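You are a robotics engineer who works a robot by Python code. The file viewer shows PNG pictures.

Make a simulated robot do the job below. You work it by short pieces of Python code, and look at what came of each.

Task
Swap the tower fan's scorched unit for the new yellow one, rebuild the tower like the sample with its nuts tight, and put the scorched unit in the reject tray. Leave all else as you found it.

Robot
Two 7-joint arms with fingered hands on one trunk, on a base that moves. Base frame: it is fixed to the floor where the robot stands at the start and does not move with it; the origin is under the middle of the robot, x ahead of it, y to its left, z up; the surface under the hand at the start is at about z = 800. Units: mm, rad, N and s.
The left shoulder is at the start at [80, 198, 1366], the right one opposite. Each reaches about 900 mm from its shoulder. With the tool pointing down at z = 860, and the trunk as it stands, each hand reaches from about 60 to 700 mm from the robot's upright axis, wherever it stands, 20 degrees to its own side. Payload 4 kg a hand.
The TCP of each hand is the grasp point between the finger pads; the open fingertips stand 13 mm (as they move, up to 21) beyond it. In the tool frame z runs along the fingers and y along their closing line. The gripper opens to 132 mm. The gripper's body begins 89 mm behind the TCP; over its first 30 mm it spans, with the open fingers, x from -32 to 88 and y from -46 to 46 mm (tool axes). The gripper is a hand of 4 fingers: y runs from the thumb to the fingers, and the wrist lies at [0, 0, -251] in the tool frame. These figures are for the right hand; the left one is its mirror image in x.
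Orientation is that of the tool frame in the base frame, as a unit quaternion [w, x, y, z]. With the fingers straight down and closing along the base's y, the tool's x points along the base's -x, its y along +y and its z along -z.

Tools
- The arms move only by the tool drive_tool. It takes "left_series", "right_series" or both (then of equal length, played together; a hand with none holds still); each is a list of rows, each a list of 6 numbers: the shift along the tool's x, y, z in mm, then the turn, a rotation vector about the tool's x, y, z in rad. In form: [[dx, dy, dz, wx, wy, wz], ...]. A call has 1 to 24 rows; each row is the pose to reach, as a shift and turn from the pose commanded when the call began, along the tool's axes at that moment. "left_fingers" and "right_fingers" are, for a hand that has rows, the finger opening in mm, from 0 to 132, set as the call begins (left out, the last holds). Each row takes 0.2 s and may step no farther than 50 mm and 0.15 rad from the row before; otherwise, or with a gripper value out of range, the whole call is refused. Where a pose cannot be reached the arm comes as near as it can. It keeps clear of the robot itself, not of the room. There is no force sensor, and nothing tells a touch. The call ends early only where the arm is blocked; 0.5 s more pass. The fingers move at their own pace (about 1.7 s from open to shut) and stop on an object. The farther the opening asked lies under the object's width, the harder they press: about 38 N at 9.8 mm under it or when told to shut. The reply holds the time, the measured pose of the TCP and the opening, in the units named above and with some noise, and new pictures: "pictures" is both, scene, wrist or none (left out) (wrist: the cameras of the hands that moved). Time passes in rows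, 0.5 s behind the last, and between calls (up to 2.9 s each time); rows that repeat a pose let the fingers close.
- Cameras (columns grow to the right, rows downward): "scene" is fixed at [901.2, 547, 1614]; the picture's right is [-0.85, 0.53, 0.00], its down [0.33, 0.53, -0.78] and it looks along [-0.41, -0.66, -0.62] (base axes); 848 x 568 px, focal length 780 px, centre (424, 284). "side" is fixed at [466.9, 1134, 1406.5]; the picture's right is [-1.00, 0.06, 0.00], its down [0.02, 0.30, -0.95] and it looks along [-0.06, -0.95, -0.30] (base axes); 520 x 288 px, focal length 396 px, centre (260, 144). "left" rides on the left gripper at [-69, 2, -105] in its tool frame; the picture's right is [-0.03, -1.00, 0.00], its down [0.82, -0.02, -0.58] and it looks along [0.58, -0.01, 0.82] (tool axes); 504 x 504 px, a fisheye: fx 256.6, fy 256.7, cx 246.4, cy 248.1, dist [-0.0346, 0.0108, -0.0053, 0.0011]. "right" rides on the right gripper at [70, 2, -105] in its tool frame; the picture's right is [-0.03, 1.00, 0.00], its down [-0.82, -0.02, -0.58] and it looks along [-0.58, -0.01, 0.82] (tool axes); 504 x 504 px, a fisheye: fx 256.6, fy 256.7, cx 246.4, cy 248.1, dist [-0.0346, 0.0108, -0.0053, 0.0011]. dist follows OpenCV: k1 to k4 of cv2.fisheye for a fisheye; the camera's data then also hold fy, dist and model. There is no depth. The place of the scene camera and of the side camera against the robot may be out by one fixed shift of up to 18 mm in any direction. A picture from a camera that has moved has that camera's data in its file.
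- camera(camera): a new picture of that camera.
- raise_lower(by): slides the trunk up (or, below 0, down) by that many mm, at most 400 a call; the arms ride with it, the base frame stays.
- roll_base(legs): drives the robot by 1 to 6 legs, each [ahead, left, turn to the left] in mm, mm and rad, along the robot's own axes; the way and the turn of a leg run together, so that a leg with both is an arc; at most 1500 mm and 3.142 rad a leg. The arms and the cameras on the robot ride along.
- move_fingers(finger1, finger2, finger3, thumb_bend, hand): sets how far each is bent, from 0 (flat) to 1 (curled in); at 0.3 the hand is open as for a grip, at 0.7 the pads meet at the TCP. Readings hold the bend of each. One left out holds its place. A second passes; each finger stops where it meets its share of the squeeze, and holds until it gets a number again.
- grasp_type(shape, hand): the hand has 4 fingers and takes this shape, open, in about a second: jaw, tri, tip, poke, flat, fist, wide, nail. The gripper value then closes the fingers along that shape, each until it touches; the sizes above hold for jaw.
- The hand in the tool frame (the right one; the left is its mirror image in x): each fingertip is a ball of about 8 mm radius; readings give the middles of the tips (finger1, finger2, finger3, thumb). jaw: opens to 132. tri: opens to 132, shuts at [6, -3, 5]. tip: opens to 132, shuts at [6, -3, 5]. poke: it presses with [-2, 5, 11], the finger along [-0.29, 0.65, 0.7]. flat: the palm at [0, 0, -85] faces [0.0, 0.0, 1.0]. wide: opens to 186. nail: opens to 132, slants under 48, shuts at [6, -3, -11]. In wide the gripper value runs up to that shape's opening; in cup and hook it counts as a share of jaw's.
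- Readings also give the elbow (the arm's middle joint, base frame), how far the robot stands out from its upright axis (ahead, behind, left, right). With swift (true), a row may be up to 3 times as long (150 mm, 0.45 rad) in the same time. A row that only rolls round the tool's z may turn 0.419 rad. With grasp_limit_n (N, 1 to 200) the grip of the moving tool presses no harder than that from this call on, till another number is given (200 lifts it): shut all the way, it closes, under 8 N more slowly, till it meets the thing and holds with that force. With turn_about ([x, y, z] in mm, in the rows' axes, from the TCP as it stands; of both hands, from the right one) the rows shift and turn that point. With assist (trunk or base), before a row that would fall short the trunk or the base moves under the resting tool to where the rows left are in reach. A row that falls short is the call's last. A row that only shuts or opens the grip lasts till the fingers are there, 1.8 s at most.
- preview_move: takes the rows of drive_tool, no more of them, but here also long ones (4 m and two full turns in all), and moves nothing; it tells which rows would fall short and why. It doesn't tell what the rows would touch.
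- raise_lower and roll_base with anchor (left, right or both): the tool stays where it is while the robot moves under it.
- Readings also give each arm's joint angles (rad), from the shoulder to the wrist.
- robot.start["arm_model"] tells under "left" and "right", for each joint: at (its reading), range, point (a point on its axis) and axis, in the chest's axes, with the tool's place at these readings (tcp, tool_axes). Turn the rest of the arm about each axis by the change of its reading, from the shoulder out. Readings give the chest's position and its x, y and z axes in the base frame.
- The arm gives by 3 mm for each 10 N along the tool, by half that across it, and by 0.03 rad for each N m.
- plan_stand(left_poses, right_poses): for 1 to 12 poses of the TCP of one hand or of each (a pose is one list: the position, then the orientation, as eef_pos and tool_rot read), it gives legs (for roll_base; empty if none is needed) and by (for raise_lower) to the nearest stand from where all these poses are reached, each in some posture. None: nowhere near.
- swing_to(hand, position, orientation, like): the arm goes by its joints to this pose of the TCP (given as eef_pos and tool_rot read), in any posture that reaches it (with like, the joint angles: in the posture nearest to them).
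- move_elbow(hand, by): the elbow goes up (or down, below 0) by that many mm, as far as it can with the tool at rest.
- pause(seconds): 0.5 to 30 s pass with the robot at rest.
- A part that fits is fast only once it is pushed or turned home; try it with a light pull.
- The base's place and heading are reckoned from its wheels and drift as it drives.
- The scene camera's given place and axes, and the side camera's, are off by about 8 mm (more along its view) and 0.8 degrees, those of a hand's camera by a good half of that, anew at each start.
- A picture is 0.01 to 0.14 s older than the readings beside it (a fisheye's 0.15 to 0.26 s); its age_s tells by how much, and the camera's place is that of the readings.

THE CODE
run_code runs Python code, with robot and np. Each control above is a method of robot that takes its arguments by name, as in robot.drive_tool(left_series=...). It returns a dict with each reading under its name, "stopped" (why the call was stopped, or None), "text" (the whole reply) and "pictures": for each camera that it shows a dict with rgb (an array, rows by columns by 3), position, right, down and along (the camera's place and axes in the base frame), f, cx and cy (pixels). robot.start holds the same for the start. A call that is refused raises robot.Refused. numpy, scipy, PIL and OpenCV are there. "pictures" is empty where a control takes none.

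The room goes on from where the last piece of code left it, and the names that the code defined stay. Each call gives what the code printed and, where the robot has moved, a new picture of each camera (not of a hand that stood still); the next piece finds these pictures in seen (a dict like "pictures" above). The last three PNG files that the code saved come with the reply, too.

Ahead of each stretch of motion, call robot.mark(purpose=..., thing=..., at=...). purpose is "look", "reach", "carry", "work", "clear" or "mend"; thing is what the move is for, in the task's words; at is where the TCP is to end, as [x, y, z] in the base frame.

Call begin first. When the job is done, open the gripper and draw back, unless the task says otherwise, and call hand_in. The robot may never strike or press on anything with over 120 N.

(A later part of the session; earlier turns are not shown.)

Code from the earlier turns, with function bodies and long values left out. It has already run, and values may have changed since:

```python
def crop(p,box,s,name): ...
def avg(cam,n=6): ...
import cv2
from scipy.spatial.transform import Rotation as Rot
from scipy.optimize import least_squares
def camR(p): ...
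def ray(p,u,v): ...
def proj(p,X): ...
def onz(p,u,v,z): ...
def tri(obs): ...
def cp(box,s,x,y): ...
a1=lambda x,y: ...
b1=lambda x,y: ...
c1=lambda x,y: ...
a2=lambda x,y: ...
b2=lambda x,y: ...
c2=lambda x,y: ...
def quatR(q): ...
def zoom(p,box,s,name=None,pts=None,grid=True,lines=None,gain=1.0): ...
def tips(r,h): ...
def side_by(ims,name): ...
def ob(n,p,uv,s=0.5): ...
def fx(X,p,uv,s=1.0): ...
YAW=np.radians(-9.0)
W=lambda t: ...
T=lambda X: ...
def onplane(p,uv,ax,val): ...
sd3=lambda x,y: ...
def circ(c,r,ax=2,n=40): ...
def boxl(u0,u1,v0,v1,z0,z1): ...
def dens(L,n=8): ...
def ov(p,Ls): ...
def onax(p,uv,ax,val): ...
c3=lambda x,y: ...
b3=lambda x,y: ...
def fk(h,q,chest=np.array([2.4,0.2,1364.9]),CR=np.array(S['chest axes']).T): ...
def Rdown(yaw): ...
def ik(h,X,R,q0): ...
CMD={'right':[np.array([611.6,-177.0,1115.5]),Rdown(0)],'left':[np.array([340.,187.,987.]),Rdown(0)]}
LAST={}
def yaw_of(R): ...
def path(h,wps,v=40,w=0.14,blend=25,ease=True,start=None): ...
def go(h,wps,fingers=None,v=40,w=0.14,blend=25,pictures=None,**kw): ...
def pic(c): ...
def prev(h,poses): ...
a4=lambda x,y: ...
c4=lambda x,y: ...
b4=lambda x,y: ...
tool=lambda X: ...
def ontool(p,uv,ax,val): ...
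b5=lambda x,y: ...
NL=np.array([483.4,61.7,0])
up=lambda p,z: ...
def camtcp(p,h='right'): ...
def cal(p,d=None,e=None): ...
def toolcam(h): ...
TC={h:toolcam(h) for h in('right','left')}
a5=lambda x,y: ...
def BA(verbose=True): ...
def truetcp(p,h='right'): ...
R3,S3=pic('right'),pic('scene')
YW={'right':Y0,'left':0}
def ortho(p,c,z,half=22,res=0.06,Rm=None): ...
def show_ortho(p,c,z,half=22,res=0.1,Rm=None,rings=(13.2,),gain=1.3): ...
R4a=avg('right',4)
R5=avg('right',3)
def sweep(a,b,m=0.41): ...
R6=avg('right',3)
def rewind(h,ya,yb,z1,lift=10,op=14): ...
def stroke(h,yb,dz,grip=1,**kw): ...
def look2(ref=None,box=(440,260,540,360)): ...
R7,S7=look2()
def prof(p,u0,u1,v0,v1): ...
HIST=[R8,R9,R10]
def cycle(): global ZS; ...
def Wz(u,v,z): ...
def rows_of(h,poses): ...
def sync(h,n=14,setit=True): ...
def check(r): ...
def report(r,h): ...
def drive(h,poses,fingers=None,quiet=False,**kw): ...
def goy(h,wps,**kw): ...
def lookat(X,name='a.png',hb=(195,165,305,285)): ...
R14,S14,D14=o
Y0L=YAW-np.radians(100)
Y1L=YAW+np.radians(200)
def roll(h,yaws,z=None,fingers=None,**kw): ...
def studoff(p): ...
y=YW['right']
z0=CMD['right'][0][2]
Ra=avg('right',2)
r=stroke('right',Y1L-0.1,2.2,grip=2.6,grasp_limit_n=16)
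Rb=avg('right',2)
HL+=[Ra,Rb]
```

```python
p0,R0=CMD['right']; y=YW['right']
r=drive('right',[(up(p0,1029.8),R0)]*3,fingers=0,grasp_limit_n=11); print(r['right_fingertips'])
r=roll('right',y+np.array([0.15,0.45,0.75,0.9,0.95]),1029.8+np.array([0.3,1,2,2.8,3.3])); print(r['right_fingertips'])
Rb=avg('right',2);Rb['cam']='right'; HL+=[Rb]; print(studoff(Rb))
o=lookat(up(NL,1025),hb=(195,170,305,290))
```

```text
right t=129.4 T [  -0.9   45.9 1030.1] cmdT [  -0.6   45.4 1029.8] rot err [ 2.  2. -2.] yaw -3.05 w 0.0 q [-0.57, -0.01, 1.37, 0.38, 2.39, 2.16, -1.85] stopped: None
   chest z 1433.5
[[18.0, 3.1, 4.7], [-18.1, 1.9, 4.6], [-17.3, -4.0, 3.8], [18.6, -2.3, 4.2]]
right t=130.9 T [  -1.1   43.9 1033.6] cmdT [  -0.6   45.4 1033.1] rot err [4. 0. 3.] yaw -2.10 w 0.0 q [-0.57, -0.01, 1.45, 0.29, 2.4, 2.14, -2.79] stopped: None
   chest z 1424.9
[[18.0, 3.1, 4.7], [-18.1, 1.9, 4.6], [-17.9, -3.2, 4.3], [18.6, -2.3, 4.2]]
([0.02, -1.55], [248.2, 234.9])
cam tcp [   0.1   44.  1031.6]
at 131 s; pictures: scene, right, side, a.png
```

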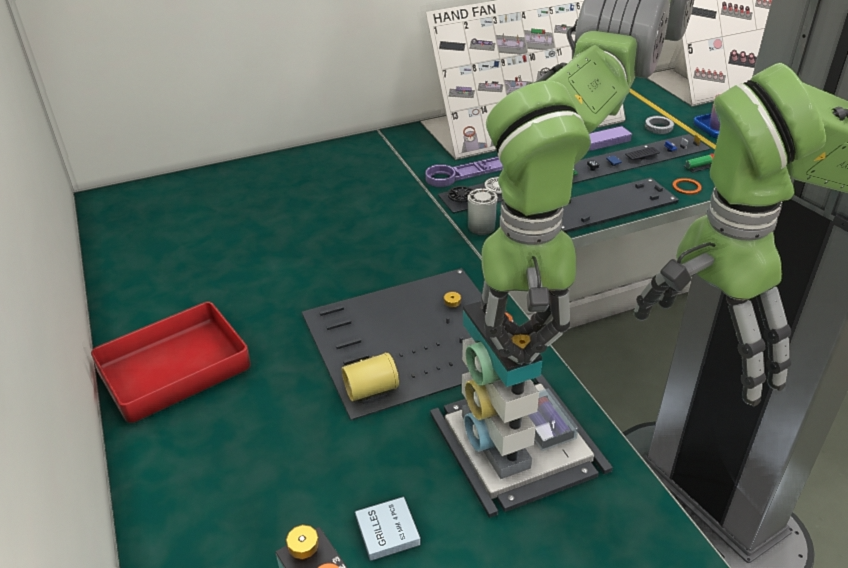

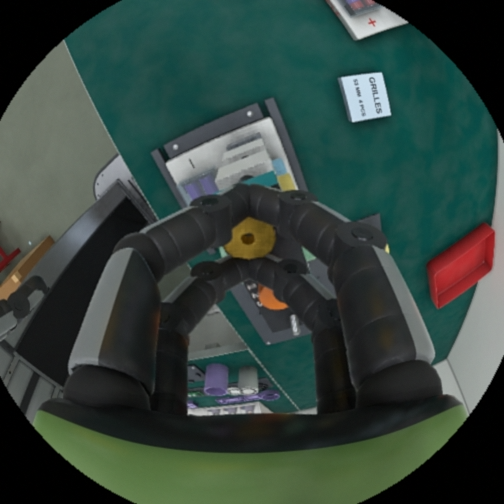

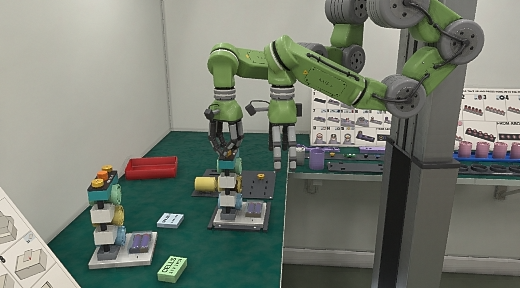

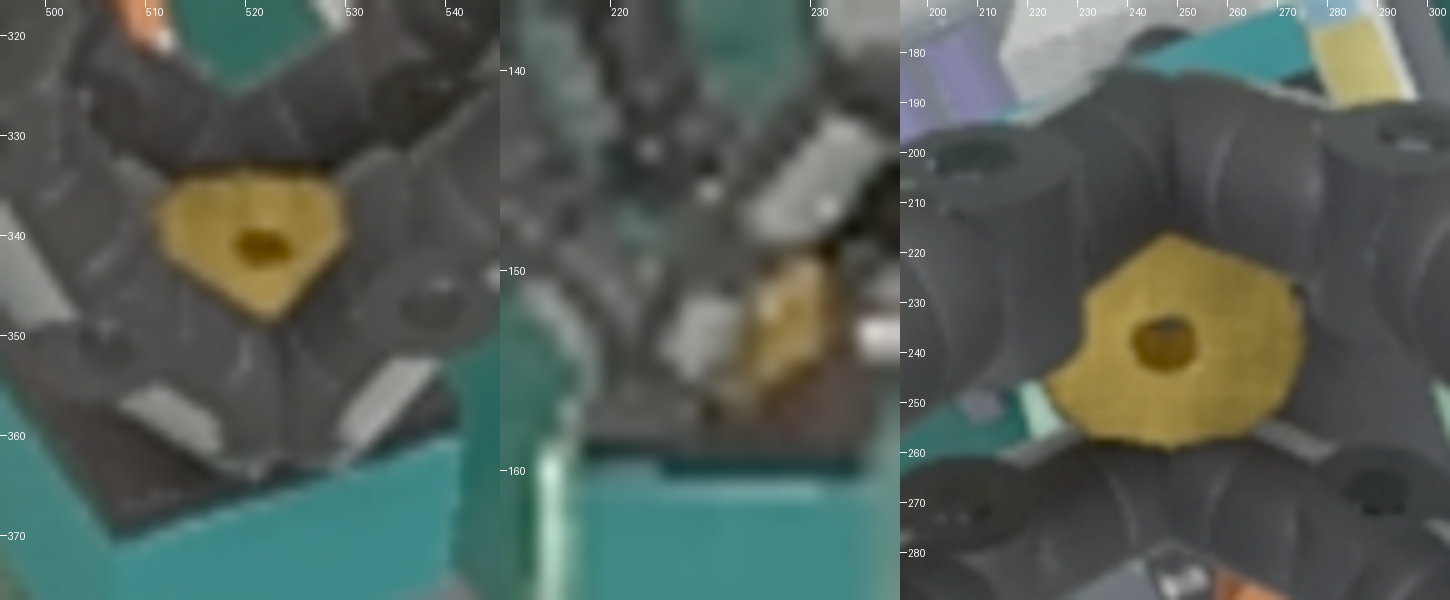

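```python
PN2=Wz(-70,-342,0)
robot.mark(purpose='carry',thing='left nut',at=up(PN2,820).tolist())
p0,R0=CMD['right']; y=YW['right']
ps=[(p0+[0,0,d],R0) for d in (3,9,17)]
wps=[(p0+[0,0,38],Rdown(y-0.05)),(Wz(-15,-100,1068),Rdown(y-0.55)),(Wz(-55,-270,930),Rdown(y-1.2)),(up(PN2,865),Rdown(y-1.5)),(up(PN2,830),Rdown(y-1.55))]
ps+=path('right',wps,v=36,blend=22,start=ps[-1]); print(len(ps))
r=drive('right',ps); YW['right']=y-1.55; print(r['right_fingertips'])
o=lookat(up(PN2,825))
zoom(R14,(255,290,305,340),12,'b.png',gain=1.6)
```

```text
20
right t=134.8 T [ -46.5 -244.4  949.4] cmdT [ -70. -342.  830.] rot err [  2.   1. 444.] yaw 3.08 w 0.0 q [0.07, -0.76, 1.35, 1.22, 2.32, 2.27, -2.4] stopped: stopped in row 16 (right hand): the arm was blocked (arm near the robot's body); the commanded pose is now the measured one
   chest z 1408.2
clock: 134.8
left_eef_pos: [340.6, 187.7, 1057.1]
left_tool_rot: [-0.001, 0.0, 1.0, 0.0]
left_grip_width: 132.1
left_shape: jaw
left_bend: [0.3, 0.3, 0.3, 0.3]
left_fingertips: [[-18.7, 74.0, 5.3], [17.5, 73.5, 5.9], [17.7, -73.9, 5.0], [-17.8, -74.5, 5.2]]
left_joint angles: [-0.038, -1.107, 1.665, 1.461, 1.974, 2.721, -2.7]
left_elbow: [49.7, 198.5, 1210.8]
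right_eef_pos: [392.1, -217.5, 949.4]
right_tool_rot: [-0.001, 0.999, -0.032, -0.001]
right_grip_width: 0.0
right_shape: jaw
right_bend: [0.72, 0.72, 0.72, 0.7]
right_fingertips: [[18.0, 3.1, 4.7], [-18.1, 1.9, 4.6], [-17.9, -3.2, 4.3], [18.6, -2.3, 4.2]]
right_joint angles: [0.066, -0.763, 1.347, 1.22, 2.321, 2.271, -2.396]
right_elbow: [84.8, -199.4, 1166.4]
right joints allow a turn about the tool's z of: [5.76, -0.698]
trunk travel left (down, up): [-821.0, 19.0]
robot x, y, heading: [-0.4, -0.5, -0.002]
stands out: [487.0, 275.0, 275.0, 278.0]
chest position: [0.5, 0.9, 1408.2]
chest axes: [[1.0, -0.0001, -0.0011], [0.0001, 1.0, -0.0003], [0.0011, 0.0003, 1.0]]
stopped in row 16 (right hand): the arm was blocked (arm near the robot's body); the commanded pose is now the measured one
Traceback (most recent call last):
  File "code47", line 8, in <module>
    r=drive('right',ps); YW['right']=y-1.55; print(r['right_fingertips'])
  File "code30", line 11, in drive
    if r['stopped'] or not check(r): print(r['text']); raise RuntimeError('stopped')
                                                       ^^^^^^^^^^^^^^^^^^^^^^^^^^^^^
RuntimeError: stopped
at 135 s; pictures: scene, right, side
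```

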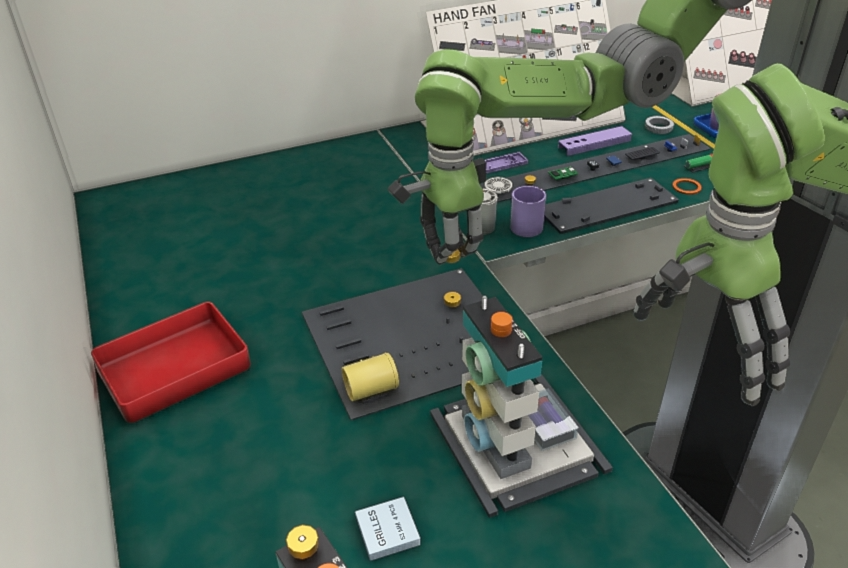

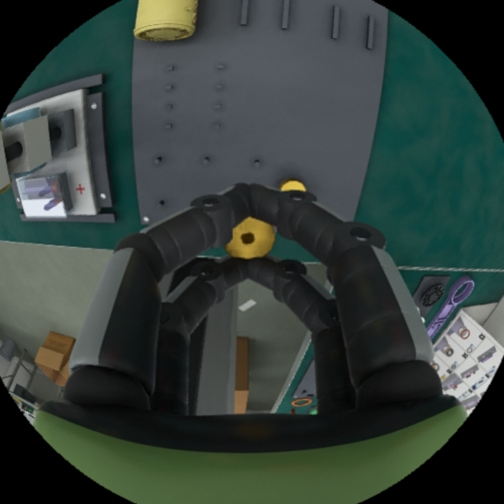

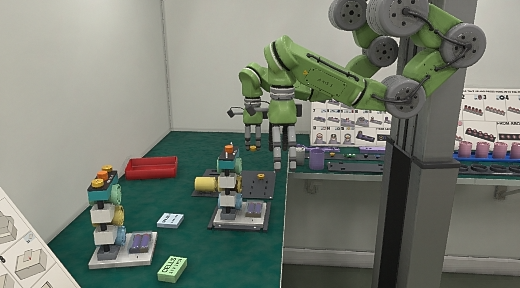

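```python
print(fk('right',LAST['r']['right_joint angles'],np.array(LAST['r']['chest position']))[2])
sync('right'); YW['right']=yaw_of(CMD['right'][1])%(2*np.pi)
PN2=Wz(-15,-346,0)
robot.mark(purpose='carry',thing='left nut',at=up(PN2,820).tolist())
r=goy('right',[(up(PN2,880),2.7),(up(PN2,829),2.6)],v=32); print(r['right_fingertips'])
o=lookat(up(PN2,825))
zoom(R14,(255,290,305,340),12,'b.png',gain=1.6)
```

```text
[[  77.8 -196.7 1508.3]
 [  77.8 -196.7 1408.3]
 [ -38.1 -189.  1286.9]
 [  84.4 -197.1 1166.8]
 [ 187.4 -203.9 1154.2]
 [ 388.9 -217.3 1202.2]
 [ 388.7 -217.2 1132.2]]
sync right 14 rms 0.29 T [ -46.8 -243.7  950.8] yaw 3.080 tilt [ 2.7  1.2 -0. ] tips [[18.0, 3.0, 5.1], [-18.0, 2.0, 5.1], [-17.9, -4.0, 5.1], [19.1, -3.0, 5.0]]
right t=138.1 T [ -14.3 -347.2  830.9] cmdT [ -15. -346.  829.] rot err [ 1. -2. -1.] yaw 2.60 w 0.0 q [0.37, -0.35, 0.75, 1.2, 2.5, 1.96, -2.04] stopped: None
   chest z 1402.3
[[18.0, 3.1, 4.7], [-18.1, 1.9, 4.6], [-17.9, -3.2, 4.3], [18.6, -2.3, 4.2]]
cam tcp [ -13.7 -347.   828.3]
at 138 s; pictures: scene, right, side, a.png, b.png
```

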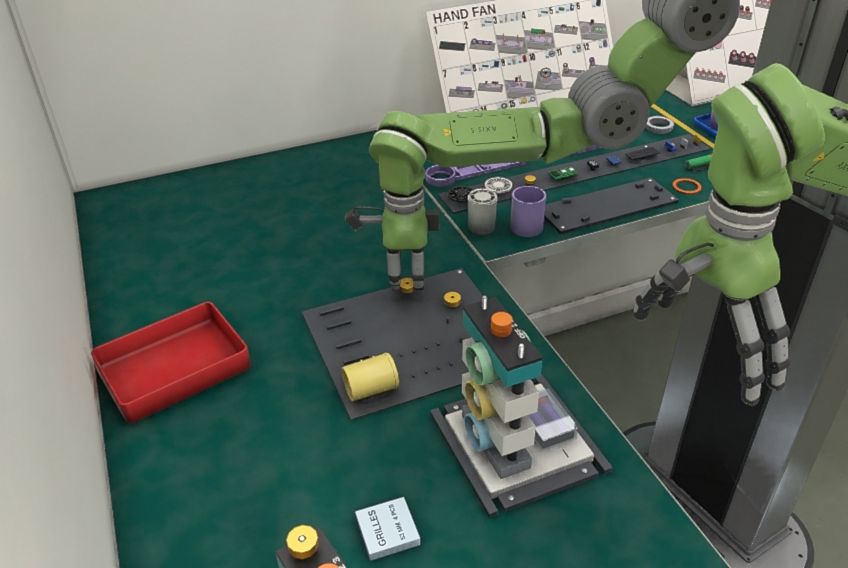

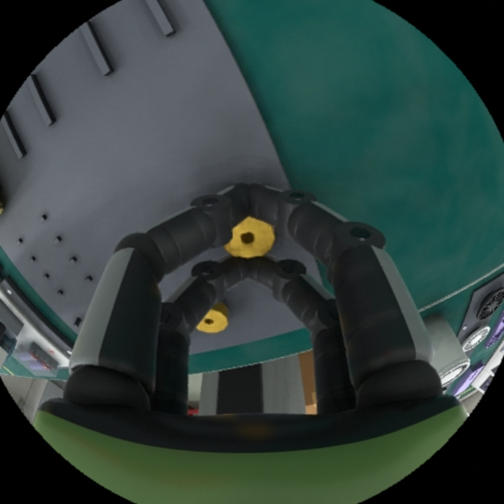

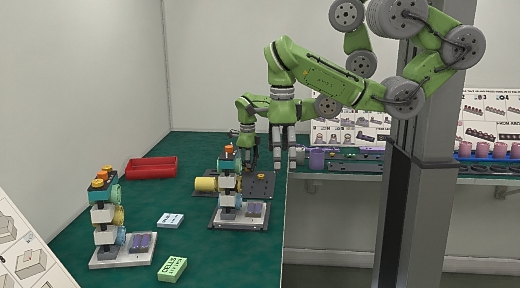

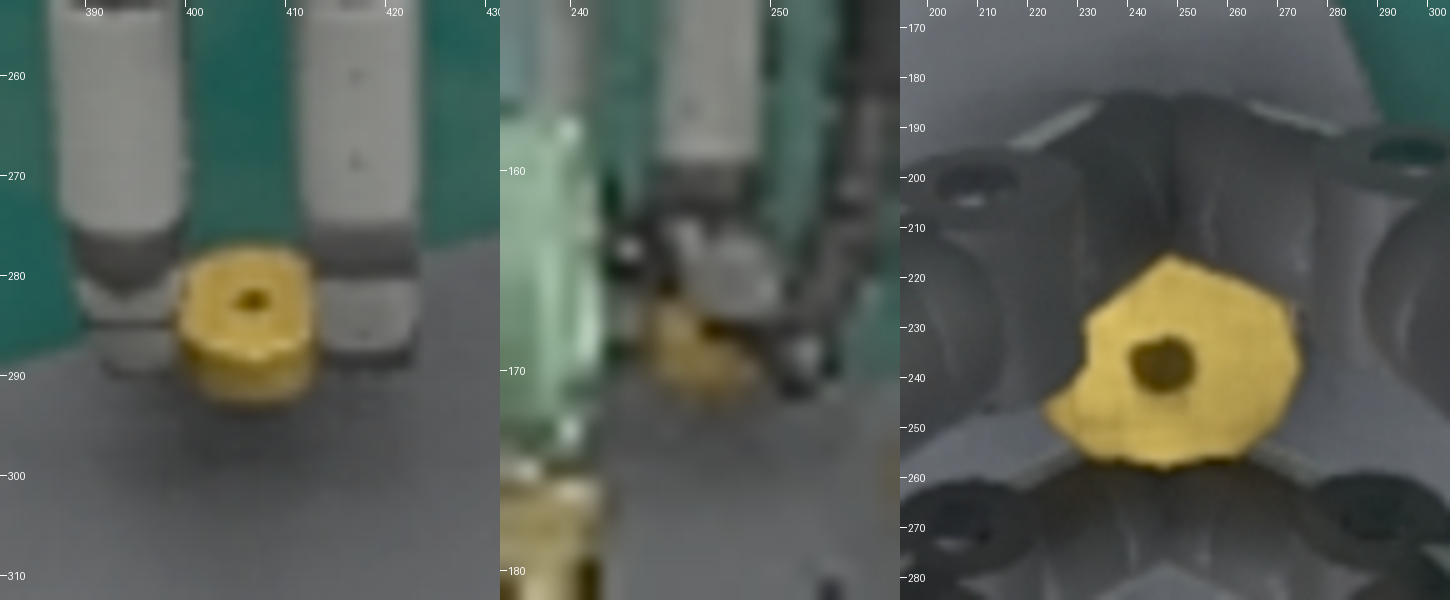

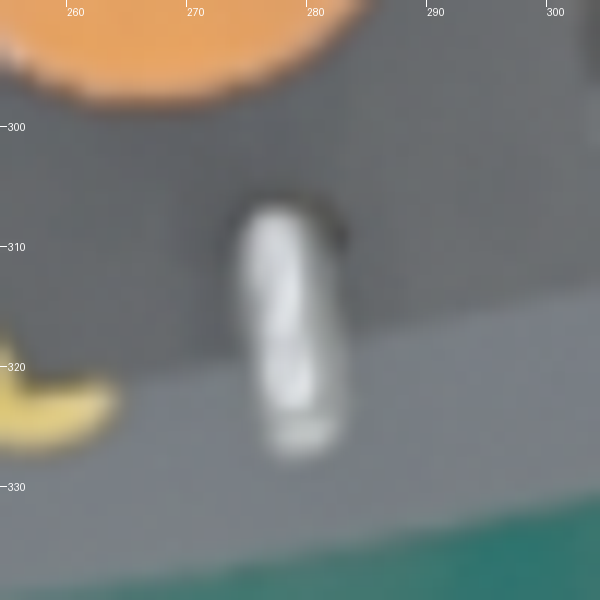

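```python
p0,R0=CMD['right']
r=drive('right',[(up(p0,z),R0) for z in (825,821.5,819.3,818.3)])
robot.mark(purpose='clear',thing='left nut',at=up(p0,850).tolist())
r=drive('right',[(up(p0,z),R0) for z in (818.3,820,828,850)],fingers=30)
o=lookat(up(PN2,815),hb=(195,150,305,270)); R16,S16,D16=o
```

```text
right t=139.5 T [ -16.  -347.1  819.6] cmdT [ -15.  -346.   818.3] rot err [ 1. -2. -1.] yaw 2.60 w 0.0 q [0.37, -0.33, 0.73, 1.19, 2.52, 1.92, -2.02] stopped: None
   chest z 1402.3
right t=141.4 T [ -13.7 -347.   850.8] cmdT [ -15. -346.  850.] rot err [ 1. -4. -1.] yaw 2.60 w 30.7 q [0.37, -0.37, 0.81, 1.23, 2.46, 2.04, -2.08] stopped: None
   chest z 1402.3
cam tcp [ -14.  -346.4  849.1]
at 141 s; pictures: scene, right, side, a.png
```

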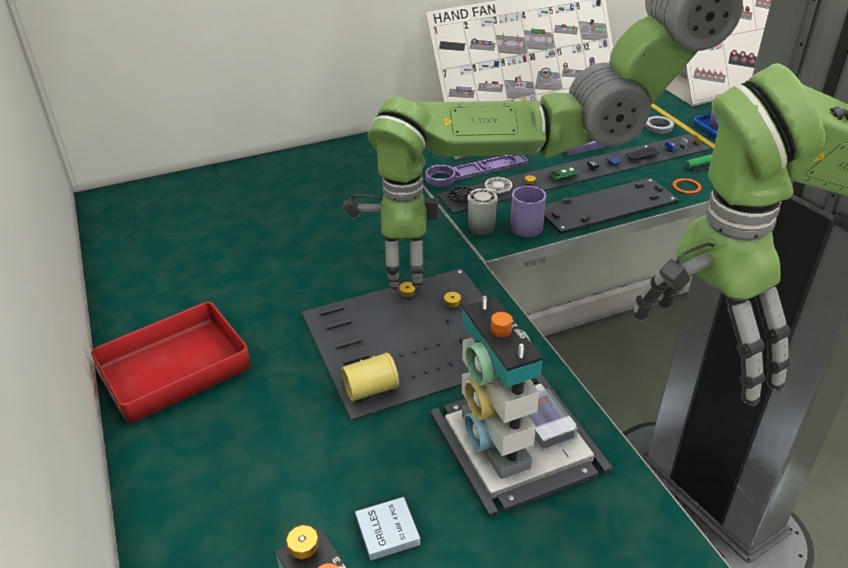

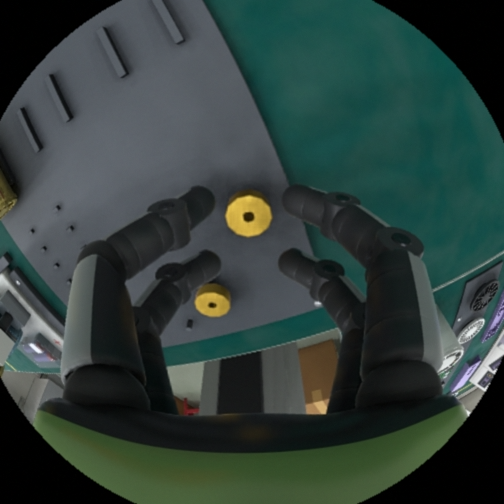

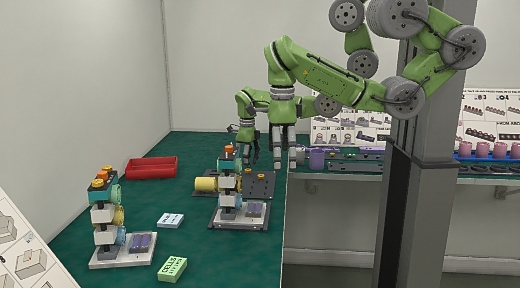

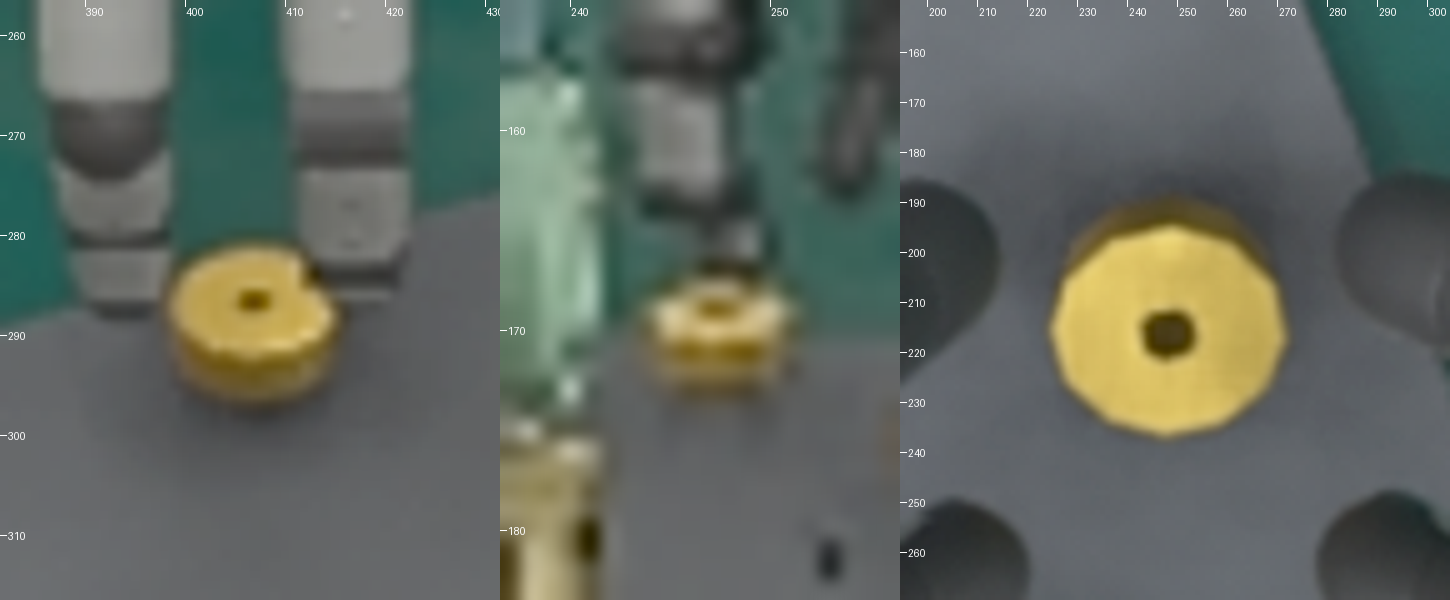

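```python
N2,e=tri([(cal(R16),248.3,216.3),(cal(S16),406.8,286.5),(cal(D16),247.2,168.9)]); print(T(N2),e)
YB=YAW+np.pi/2
robot.mark(purpose='reach',thing='top bar',at=Wz(0,0,1006).tolist())
r=goy('right',[(Wz(0,-190,1020),1.8),(Wz(0,-50,1065),YB),(Wz(0,0,1060),YB),(Wz(0,0,1035),YB)],fingers=62,v=40,blend=30); print(r['right_fingertips'])
def grab(n=3):
    out=[]
    for c in ('right','scene','side'):
        p=avg(c,n); p['cam']=c; out.append(p)
    return out
R17,S17,D17=grab()
M=[circ([0,s*45.4,z],3) for s in(-1,1) for z in (1008.5,1027.3)]+[circ([0,0,1029],12)]+boxl(-22,22,-57.7,57.7,984,1008.5)
zoom(R17,(170,90,330,330),4.5,'a.png',lines=ov(cal(R17),M),gain=1.4)
zoom(S17,(450,270,560,400),8,'b.png',lines=ov(cal(S17),M),gain=1.4)
```

```text
[ -14.4 -345.4  819.3] [2.4, 1.4, 1.0]
right t=144.5 T [   0.6    1.2 1035.3] cmdT [   0.    0. 1035.] rot err [-1.  2. -3.] yaw 1.41 w 61.3 q [-0.5, -0.06, 1.08, 0.92, 2.13, 2.54, -0.36] stopped: None
   chest z 1433.1
[[17.7, 39.0, 4.6], [-17.8, 38.1, 4.4], [-17.9, -38.8, 4.3], [18.6, -39.1, 5.4]]
at 144 s; pictures: scene, right, side, a.png, b.png
```

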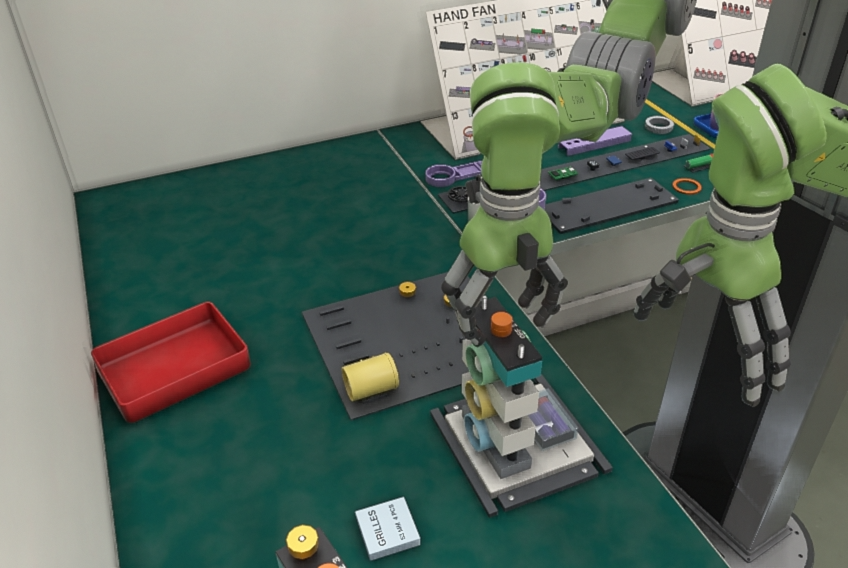

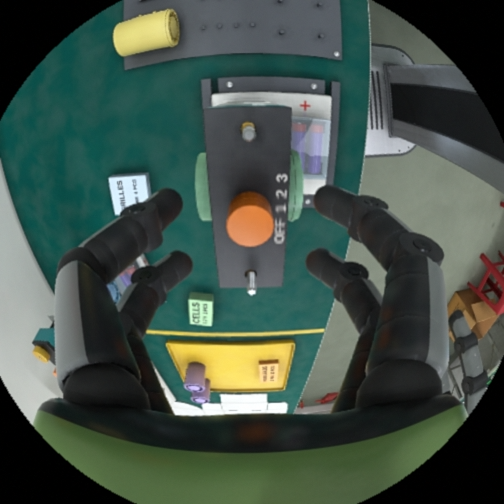

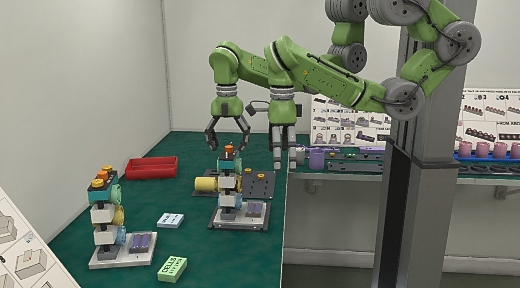

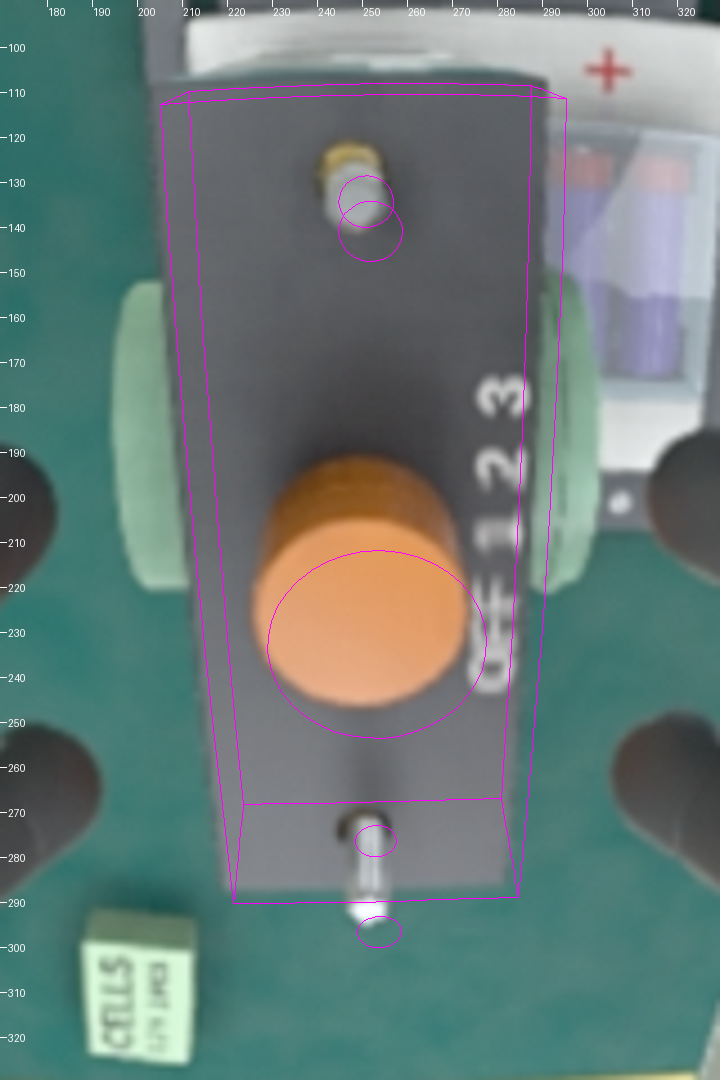

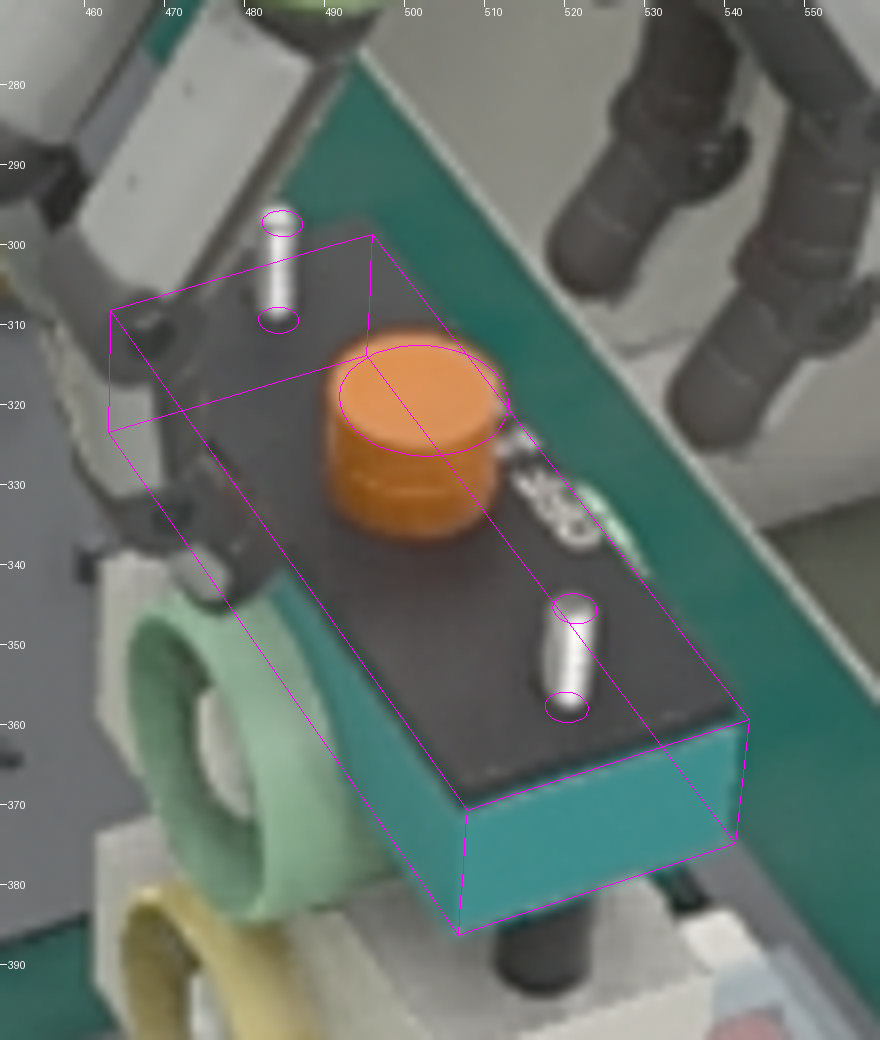

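```python
a6=lambda x,y:cp((170,90),4.5,x,y)
tc=cal(TC['right'])
def fit_rigid(cam,model,uv,free=(0,1,2,5),x0=None):
    model=np.array(model,float); uv=np.array(uv,float); x0=np.zeros(6) if x0 is None else np.array(x0,float)
    def f(y):
        x=x0.copy(); x[list(free)]=y; return (proj(cam,model@Rot.from_rotvec(x[3:]).as_matrix().T+x[:3])-uv).ravel()
    s=least_squares(f,x0[list(free)]); x=x0.copy(); x[list(free)]=s.x; return x,s.fun.round(1)
# tool frame here: x=-v, y=-u, z down; model origin = bar top centre
BARM=[[57.7,-22,0],[57.7,22,0],[-57.7,-22,0],[-57.7,22,0],[0,0,-20.3]]
x,res=fit_rigid(tc,BARM,[a6(147,84),a6(548,77),a6(224,890),a6(507,884),a6(361,612)],x0=[0,0,26,0,0,0]); print(x[:3],x[3:]*1000,res)
print('studs',onz(tc,*a6(354,196),x[2]-18.8),onz(tc,*a6(368,910),x[2]-18.8))
print('holes',onz(tc,*a6(350,172),x[2]),onz(tc,*a6(363,828),x[2]))
print(T(truetcp(R17)[0]))
b6=lambda x,y:cp((450,270),8,x,y)
print('scene studs',T(onz(cal(S17),*b6(279,215),1027.3)),T(onz(cal(S17),*b6(571,603),1027.3)),T(onz(cal(S17),*b6(415,387),1028.8)))
zoom(R17,(225,105,275,155),16,'a.png',gain=1.4)
```

```text
[ 2.9  0.8 26. ] [ 0.   0.  -5.6] [-0.2 -0.1  0.3 -0.5 -0.4 -1.1  0.2 -1.2  0.1  2.1]
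studs [49.1  0.7  7.2] [-42.3   1.2   7.2]
holes [49.1  0.5 26. ] [-43.8   0.8  26. ]
[   2.5    0.4 1033. ]
scene studs [  -0.4  -47.4 1027.3] [  -0.1   44.2 1027.3] [  -0.3   -3.3 1028.8]
at 144 s; pictures: a.png
```

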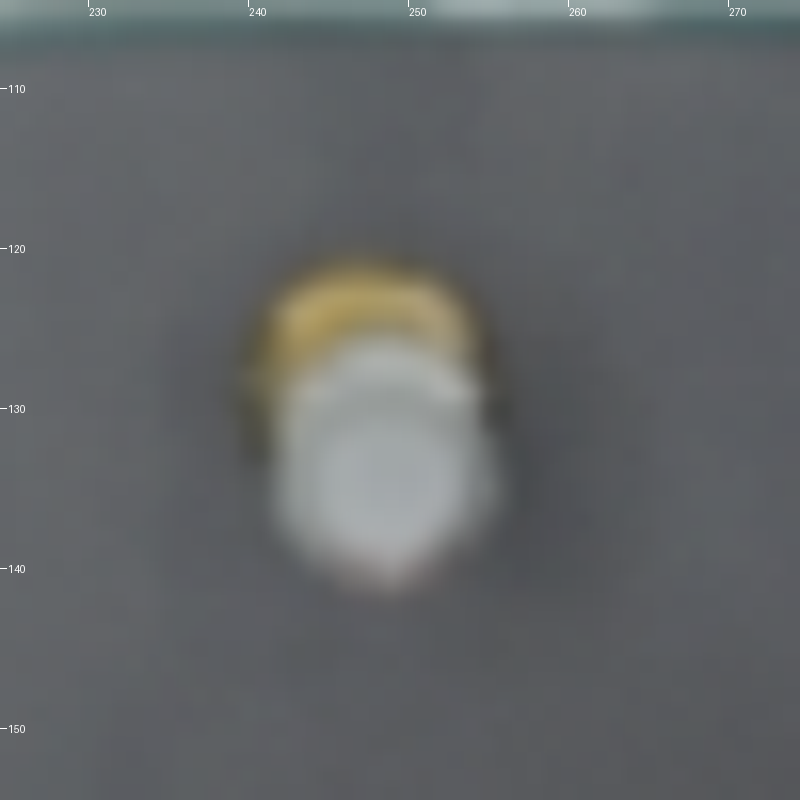

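```python
p0,R0=CMD['right']; pb=p0+R0@np.array([2.7,0.8,28.5])
r=go('right',[(p0+R0@np.array([2.7,0.8,12]),R0),(pb,R0)],v=12,blend=6)
r=drive('right',[(pb,R0)]*2,fingers=0,grasp_limit_n=20); print(r['right_fingertips'])
R18,S18,D18=grab()
zoom(R18,(170,70,330,340),4,'a.png',gain=1.4)
zoom(S18,(450,270,560,400),8,'b.png',gain=1.4); print(T(truetcp(R18)[0]))
```

```text
right t=146.3 T [   0.3   -1.8 1004.6] cmdT [  -0.8   -2.7 1006.5] rot err [ 0.  0. -4.] yaw 1.41 w 61.3 q [-0.49, -0.06, 0.98, 0.98, 2.2, 2.44, -0.29] stopped: None
   chest z 1433.0
right t=148.0 T [   0.1   -1.6 1004.8] cmdT [  -0.8   -2.7 1006.5] rot err [ 0.  0. -4.] yaw 1.41 w 39.6 q [-0.49, -0.06, 0.98, 0.98, 2.2, 2.44, -0.29] stopped: None
   chest z 1433.0
[[18.5, 27.5, 5.1], [-18.3, 26.7, 4.8], [-18.1, -27.5, 5.1], [18.3, -26.0, 5.1]]
[   0.6   -2.  1003.7]
at 148 s; pictures: scene, right, side, a.png, b.png
```

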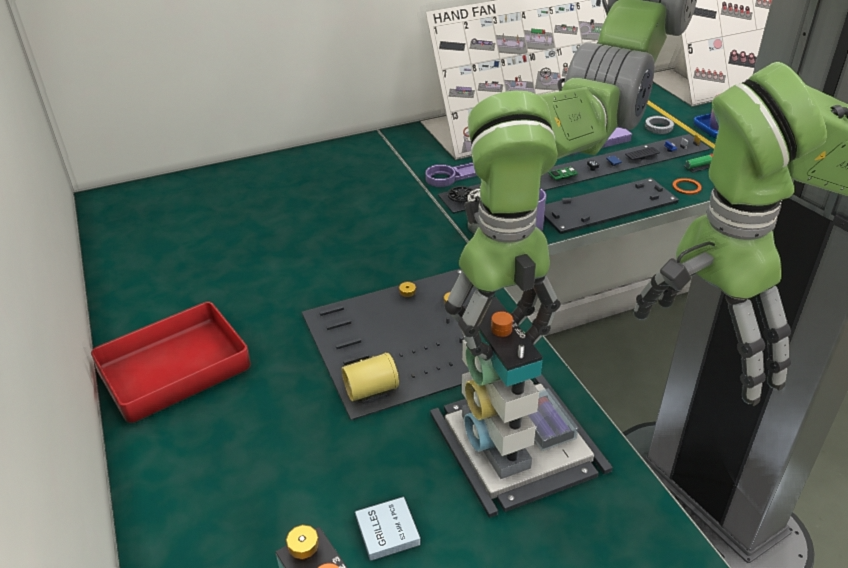

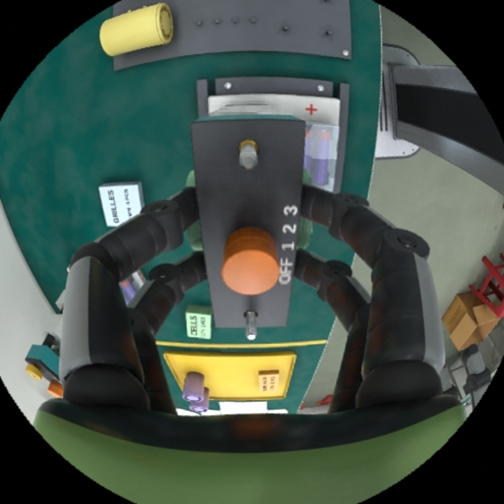

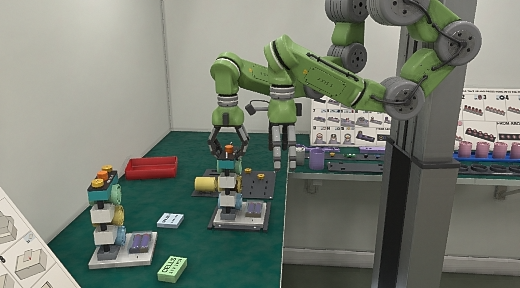

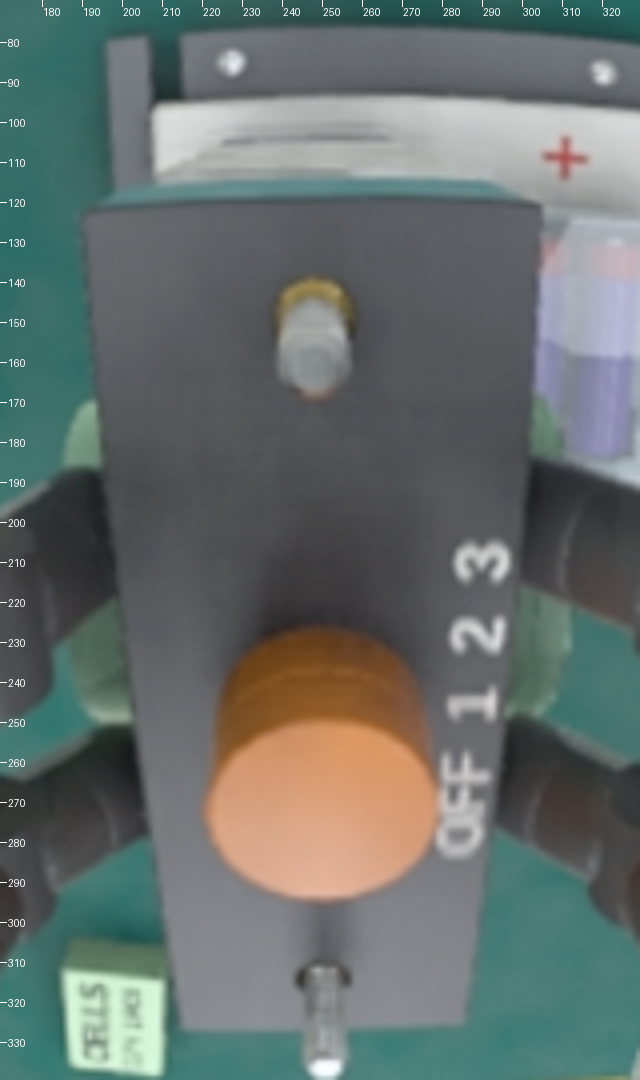

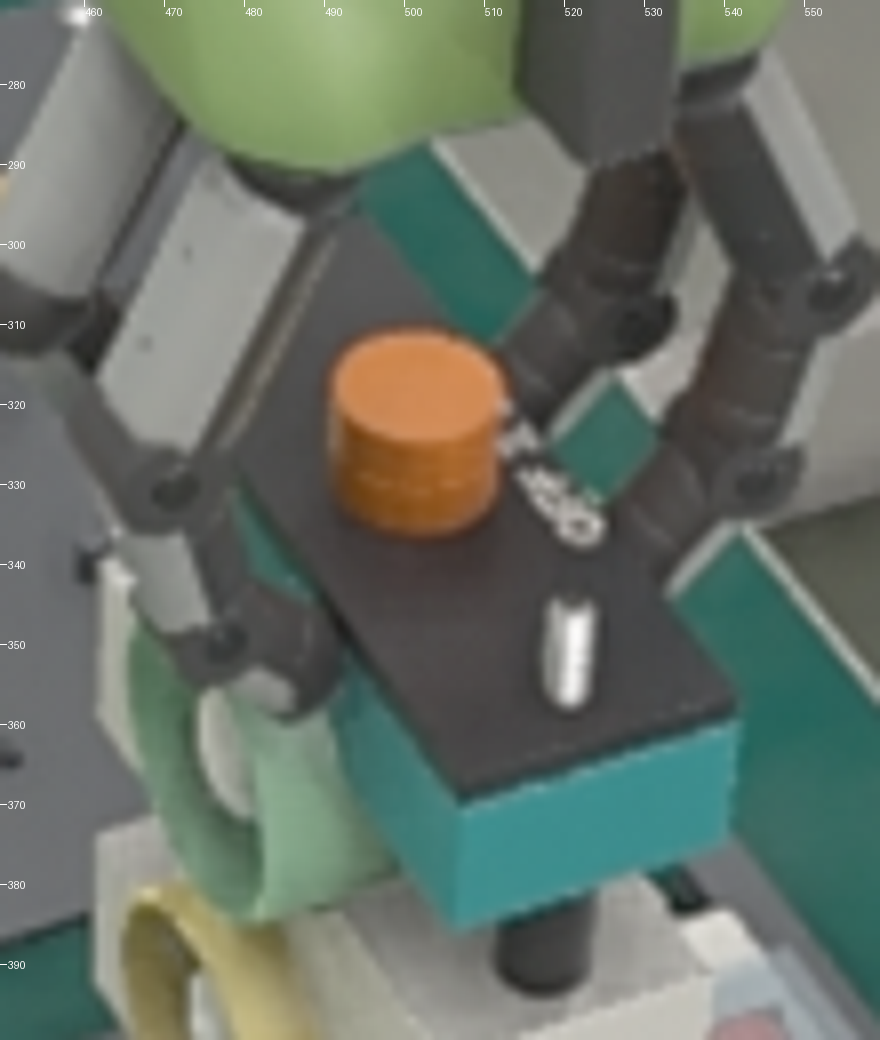

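```python
PBAR=Wz(45,-305,0)
robot.mark(purpose='carry',thing='top bar',at=up(PBAR,830).tolist())
GB=[CMD['right'][0].copy(),CMD['right'][1].copy()]
p0,R0=CMD['right']
r=drive('right',[(p0+[0,0,d],R0) for d in (2,6,12,19,26,33,38,40)])
R19,S19,D19=grab()
zoom(R19,(170,70,330,340),3.5,'a.png',gain=1.4)
side_by([zoom(S19,(450,270,560,410),7,gain=1.4),zoom(D19,(205,120,255,195),13,gain=1.4)],'b.png'); print(T(truetcp(R19)[0]))
```

```text
right t=150.0 T [   0.    -1.6 1046.2] cmdT [  -0.8   -2.7 1046.5] rot err [-2. -1. -4.] yaw 1.41 w 39.8 q [-0.49, -0.07, 1.13, 0.91, 2.09, 2.58, -0.4] stopped: None
   chest z 1434.0
[   2.6   -2.  1045.3]
at 150 s; pictures: scene, right, side, a.png, b.png
```

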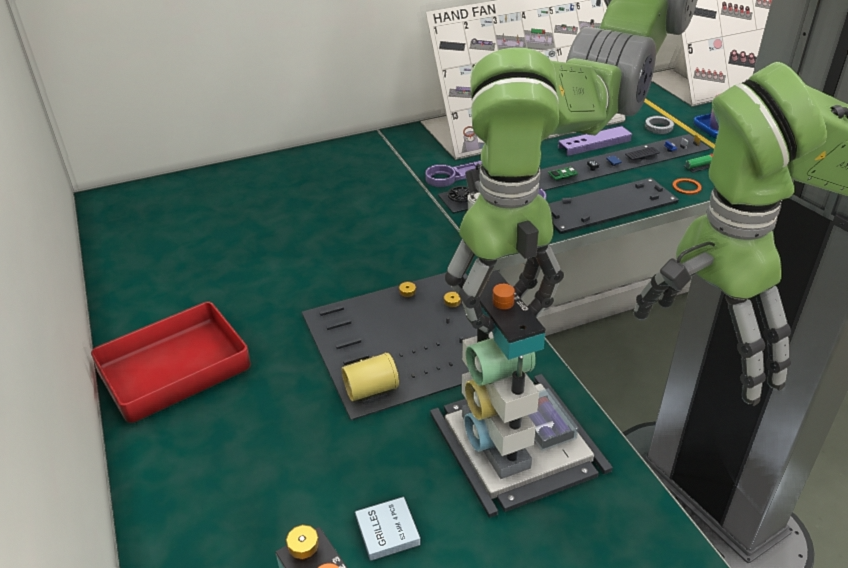

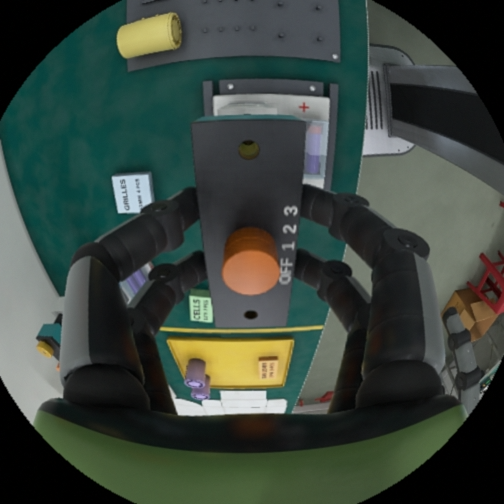

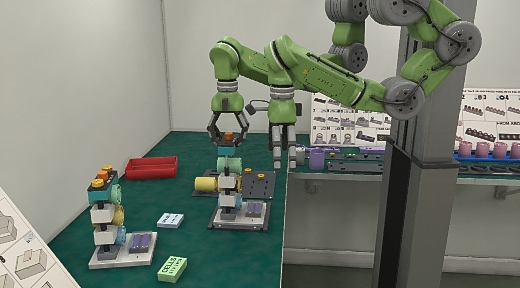

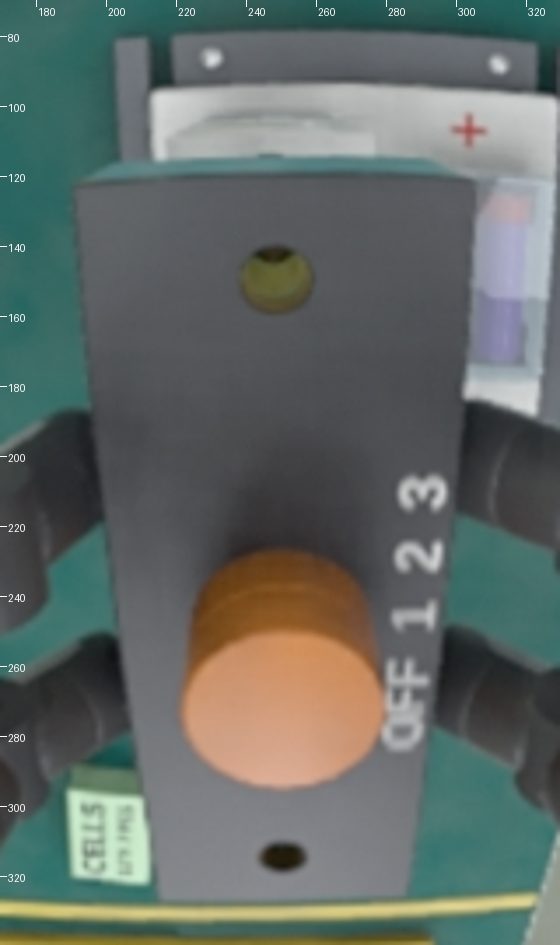

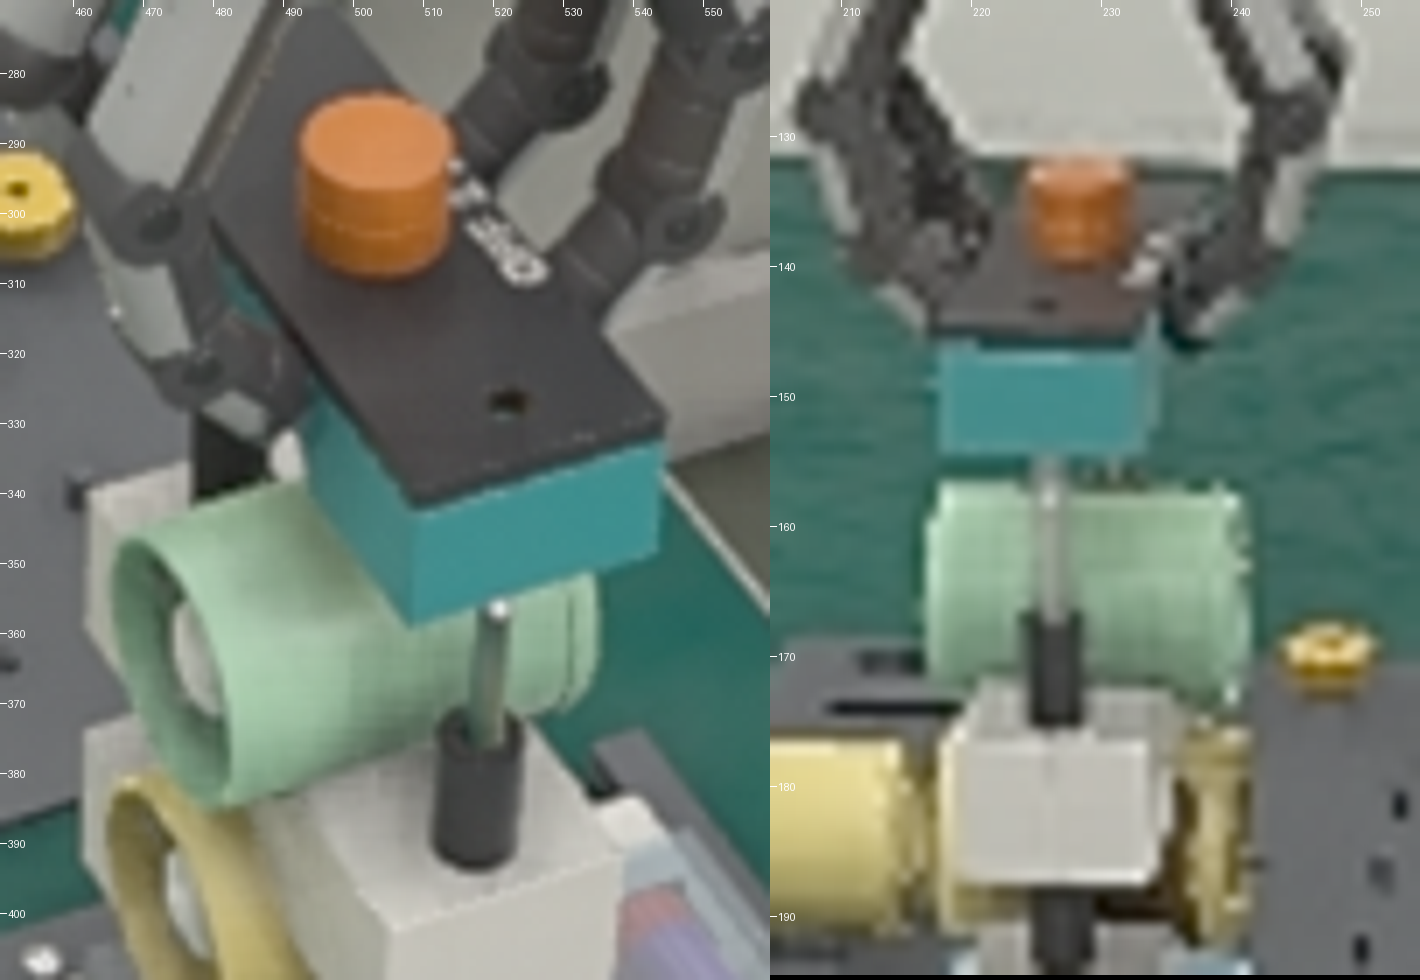

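```python
PBAR=Wz(40,-295,0)
robot.mark(purpose='carry',thing='top bar',at=up(PBAR,825).tolist())
p0,R0=CMD['right']
ps=[(p0+[0,0,d],R0) for d in (5,14)]
ps+=path('right',[(p0+[0,0,32],R0),(Wz(15,-150,1075),R0),(up(PBAR,900),R0),(up(PBAR,838),R0)],v=38,blend=22,start=ps[-1])
ps+=[(up(PBAR,z),R0) for z in (831,827,824.5,823.5)]; print(len(ps))
r=drive('right',ps)
R20,S20,D20=grab()
zoom(R20,(170,70,330,340),3.5,'a.png',gain=1.4)
side_by([zoom(S20,(450,270,560,410),7,gain=1.4),zoom(S20,(330,270,430,360),7,gain=1.4)],'b.png'); print(T(truetcp(R20)[0]))
```

```text
20
right t=154.2 T [  40.2 -295.5  827.3] cmdT [  40.  -295.   823.5] rot err [-2. -4. -4.] yaw 1.41 w 39.6 q [0.22, -0.14, 0.72, 0.89, 2.6, 1.77, -0.6] stopped: None
   chest z 1433.2
[  42.7 -296.   827.2]
at 154 s; pictures: scene, right, side, a.png, b.png
```

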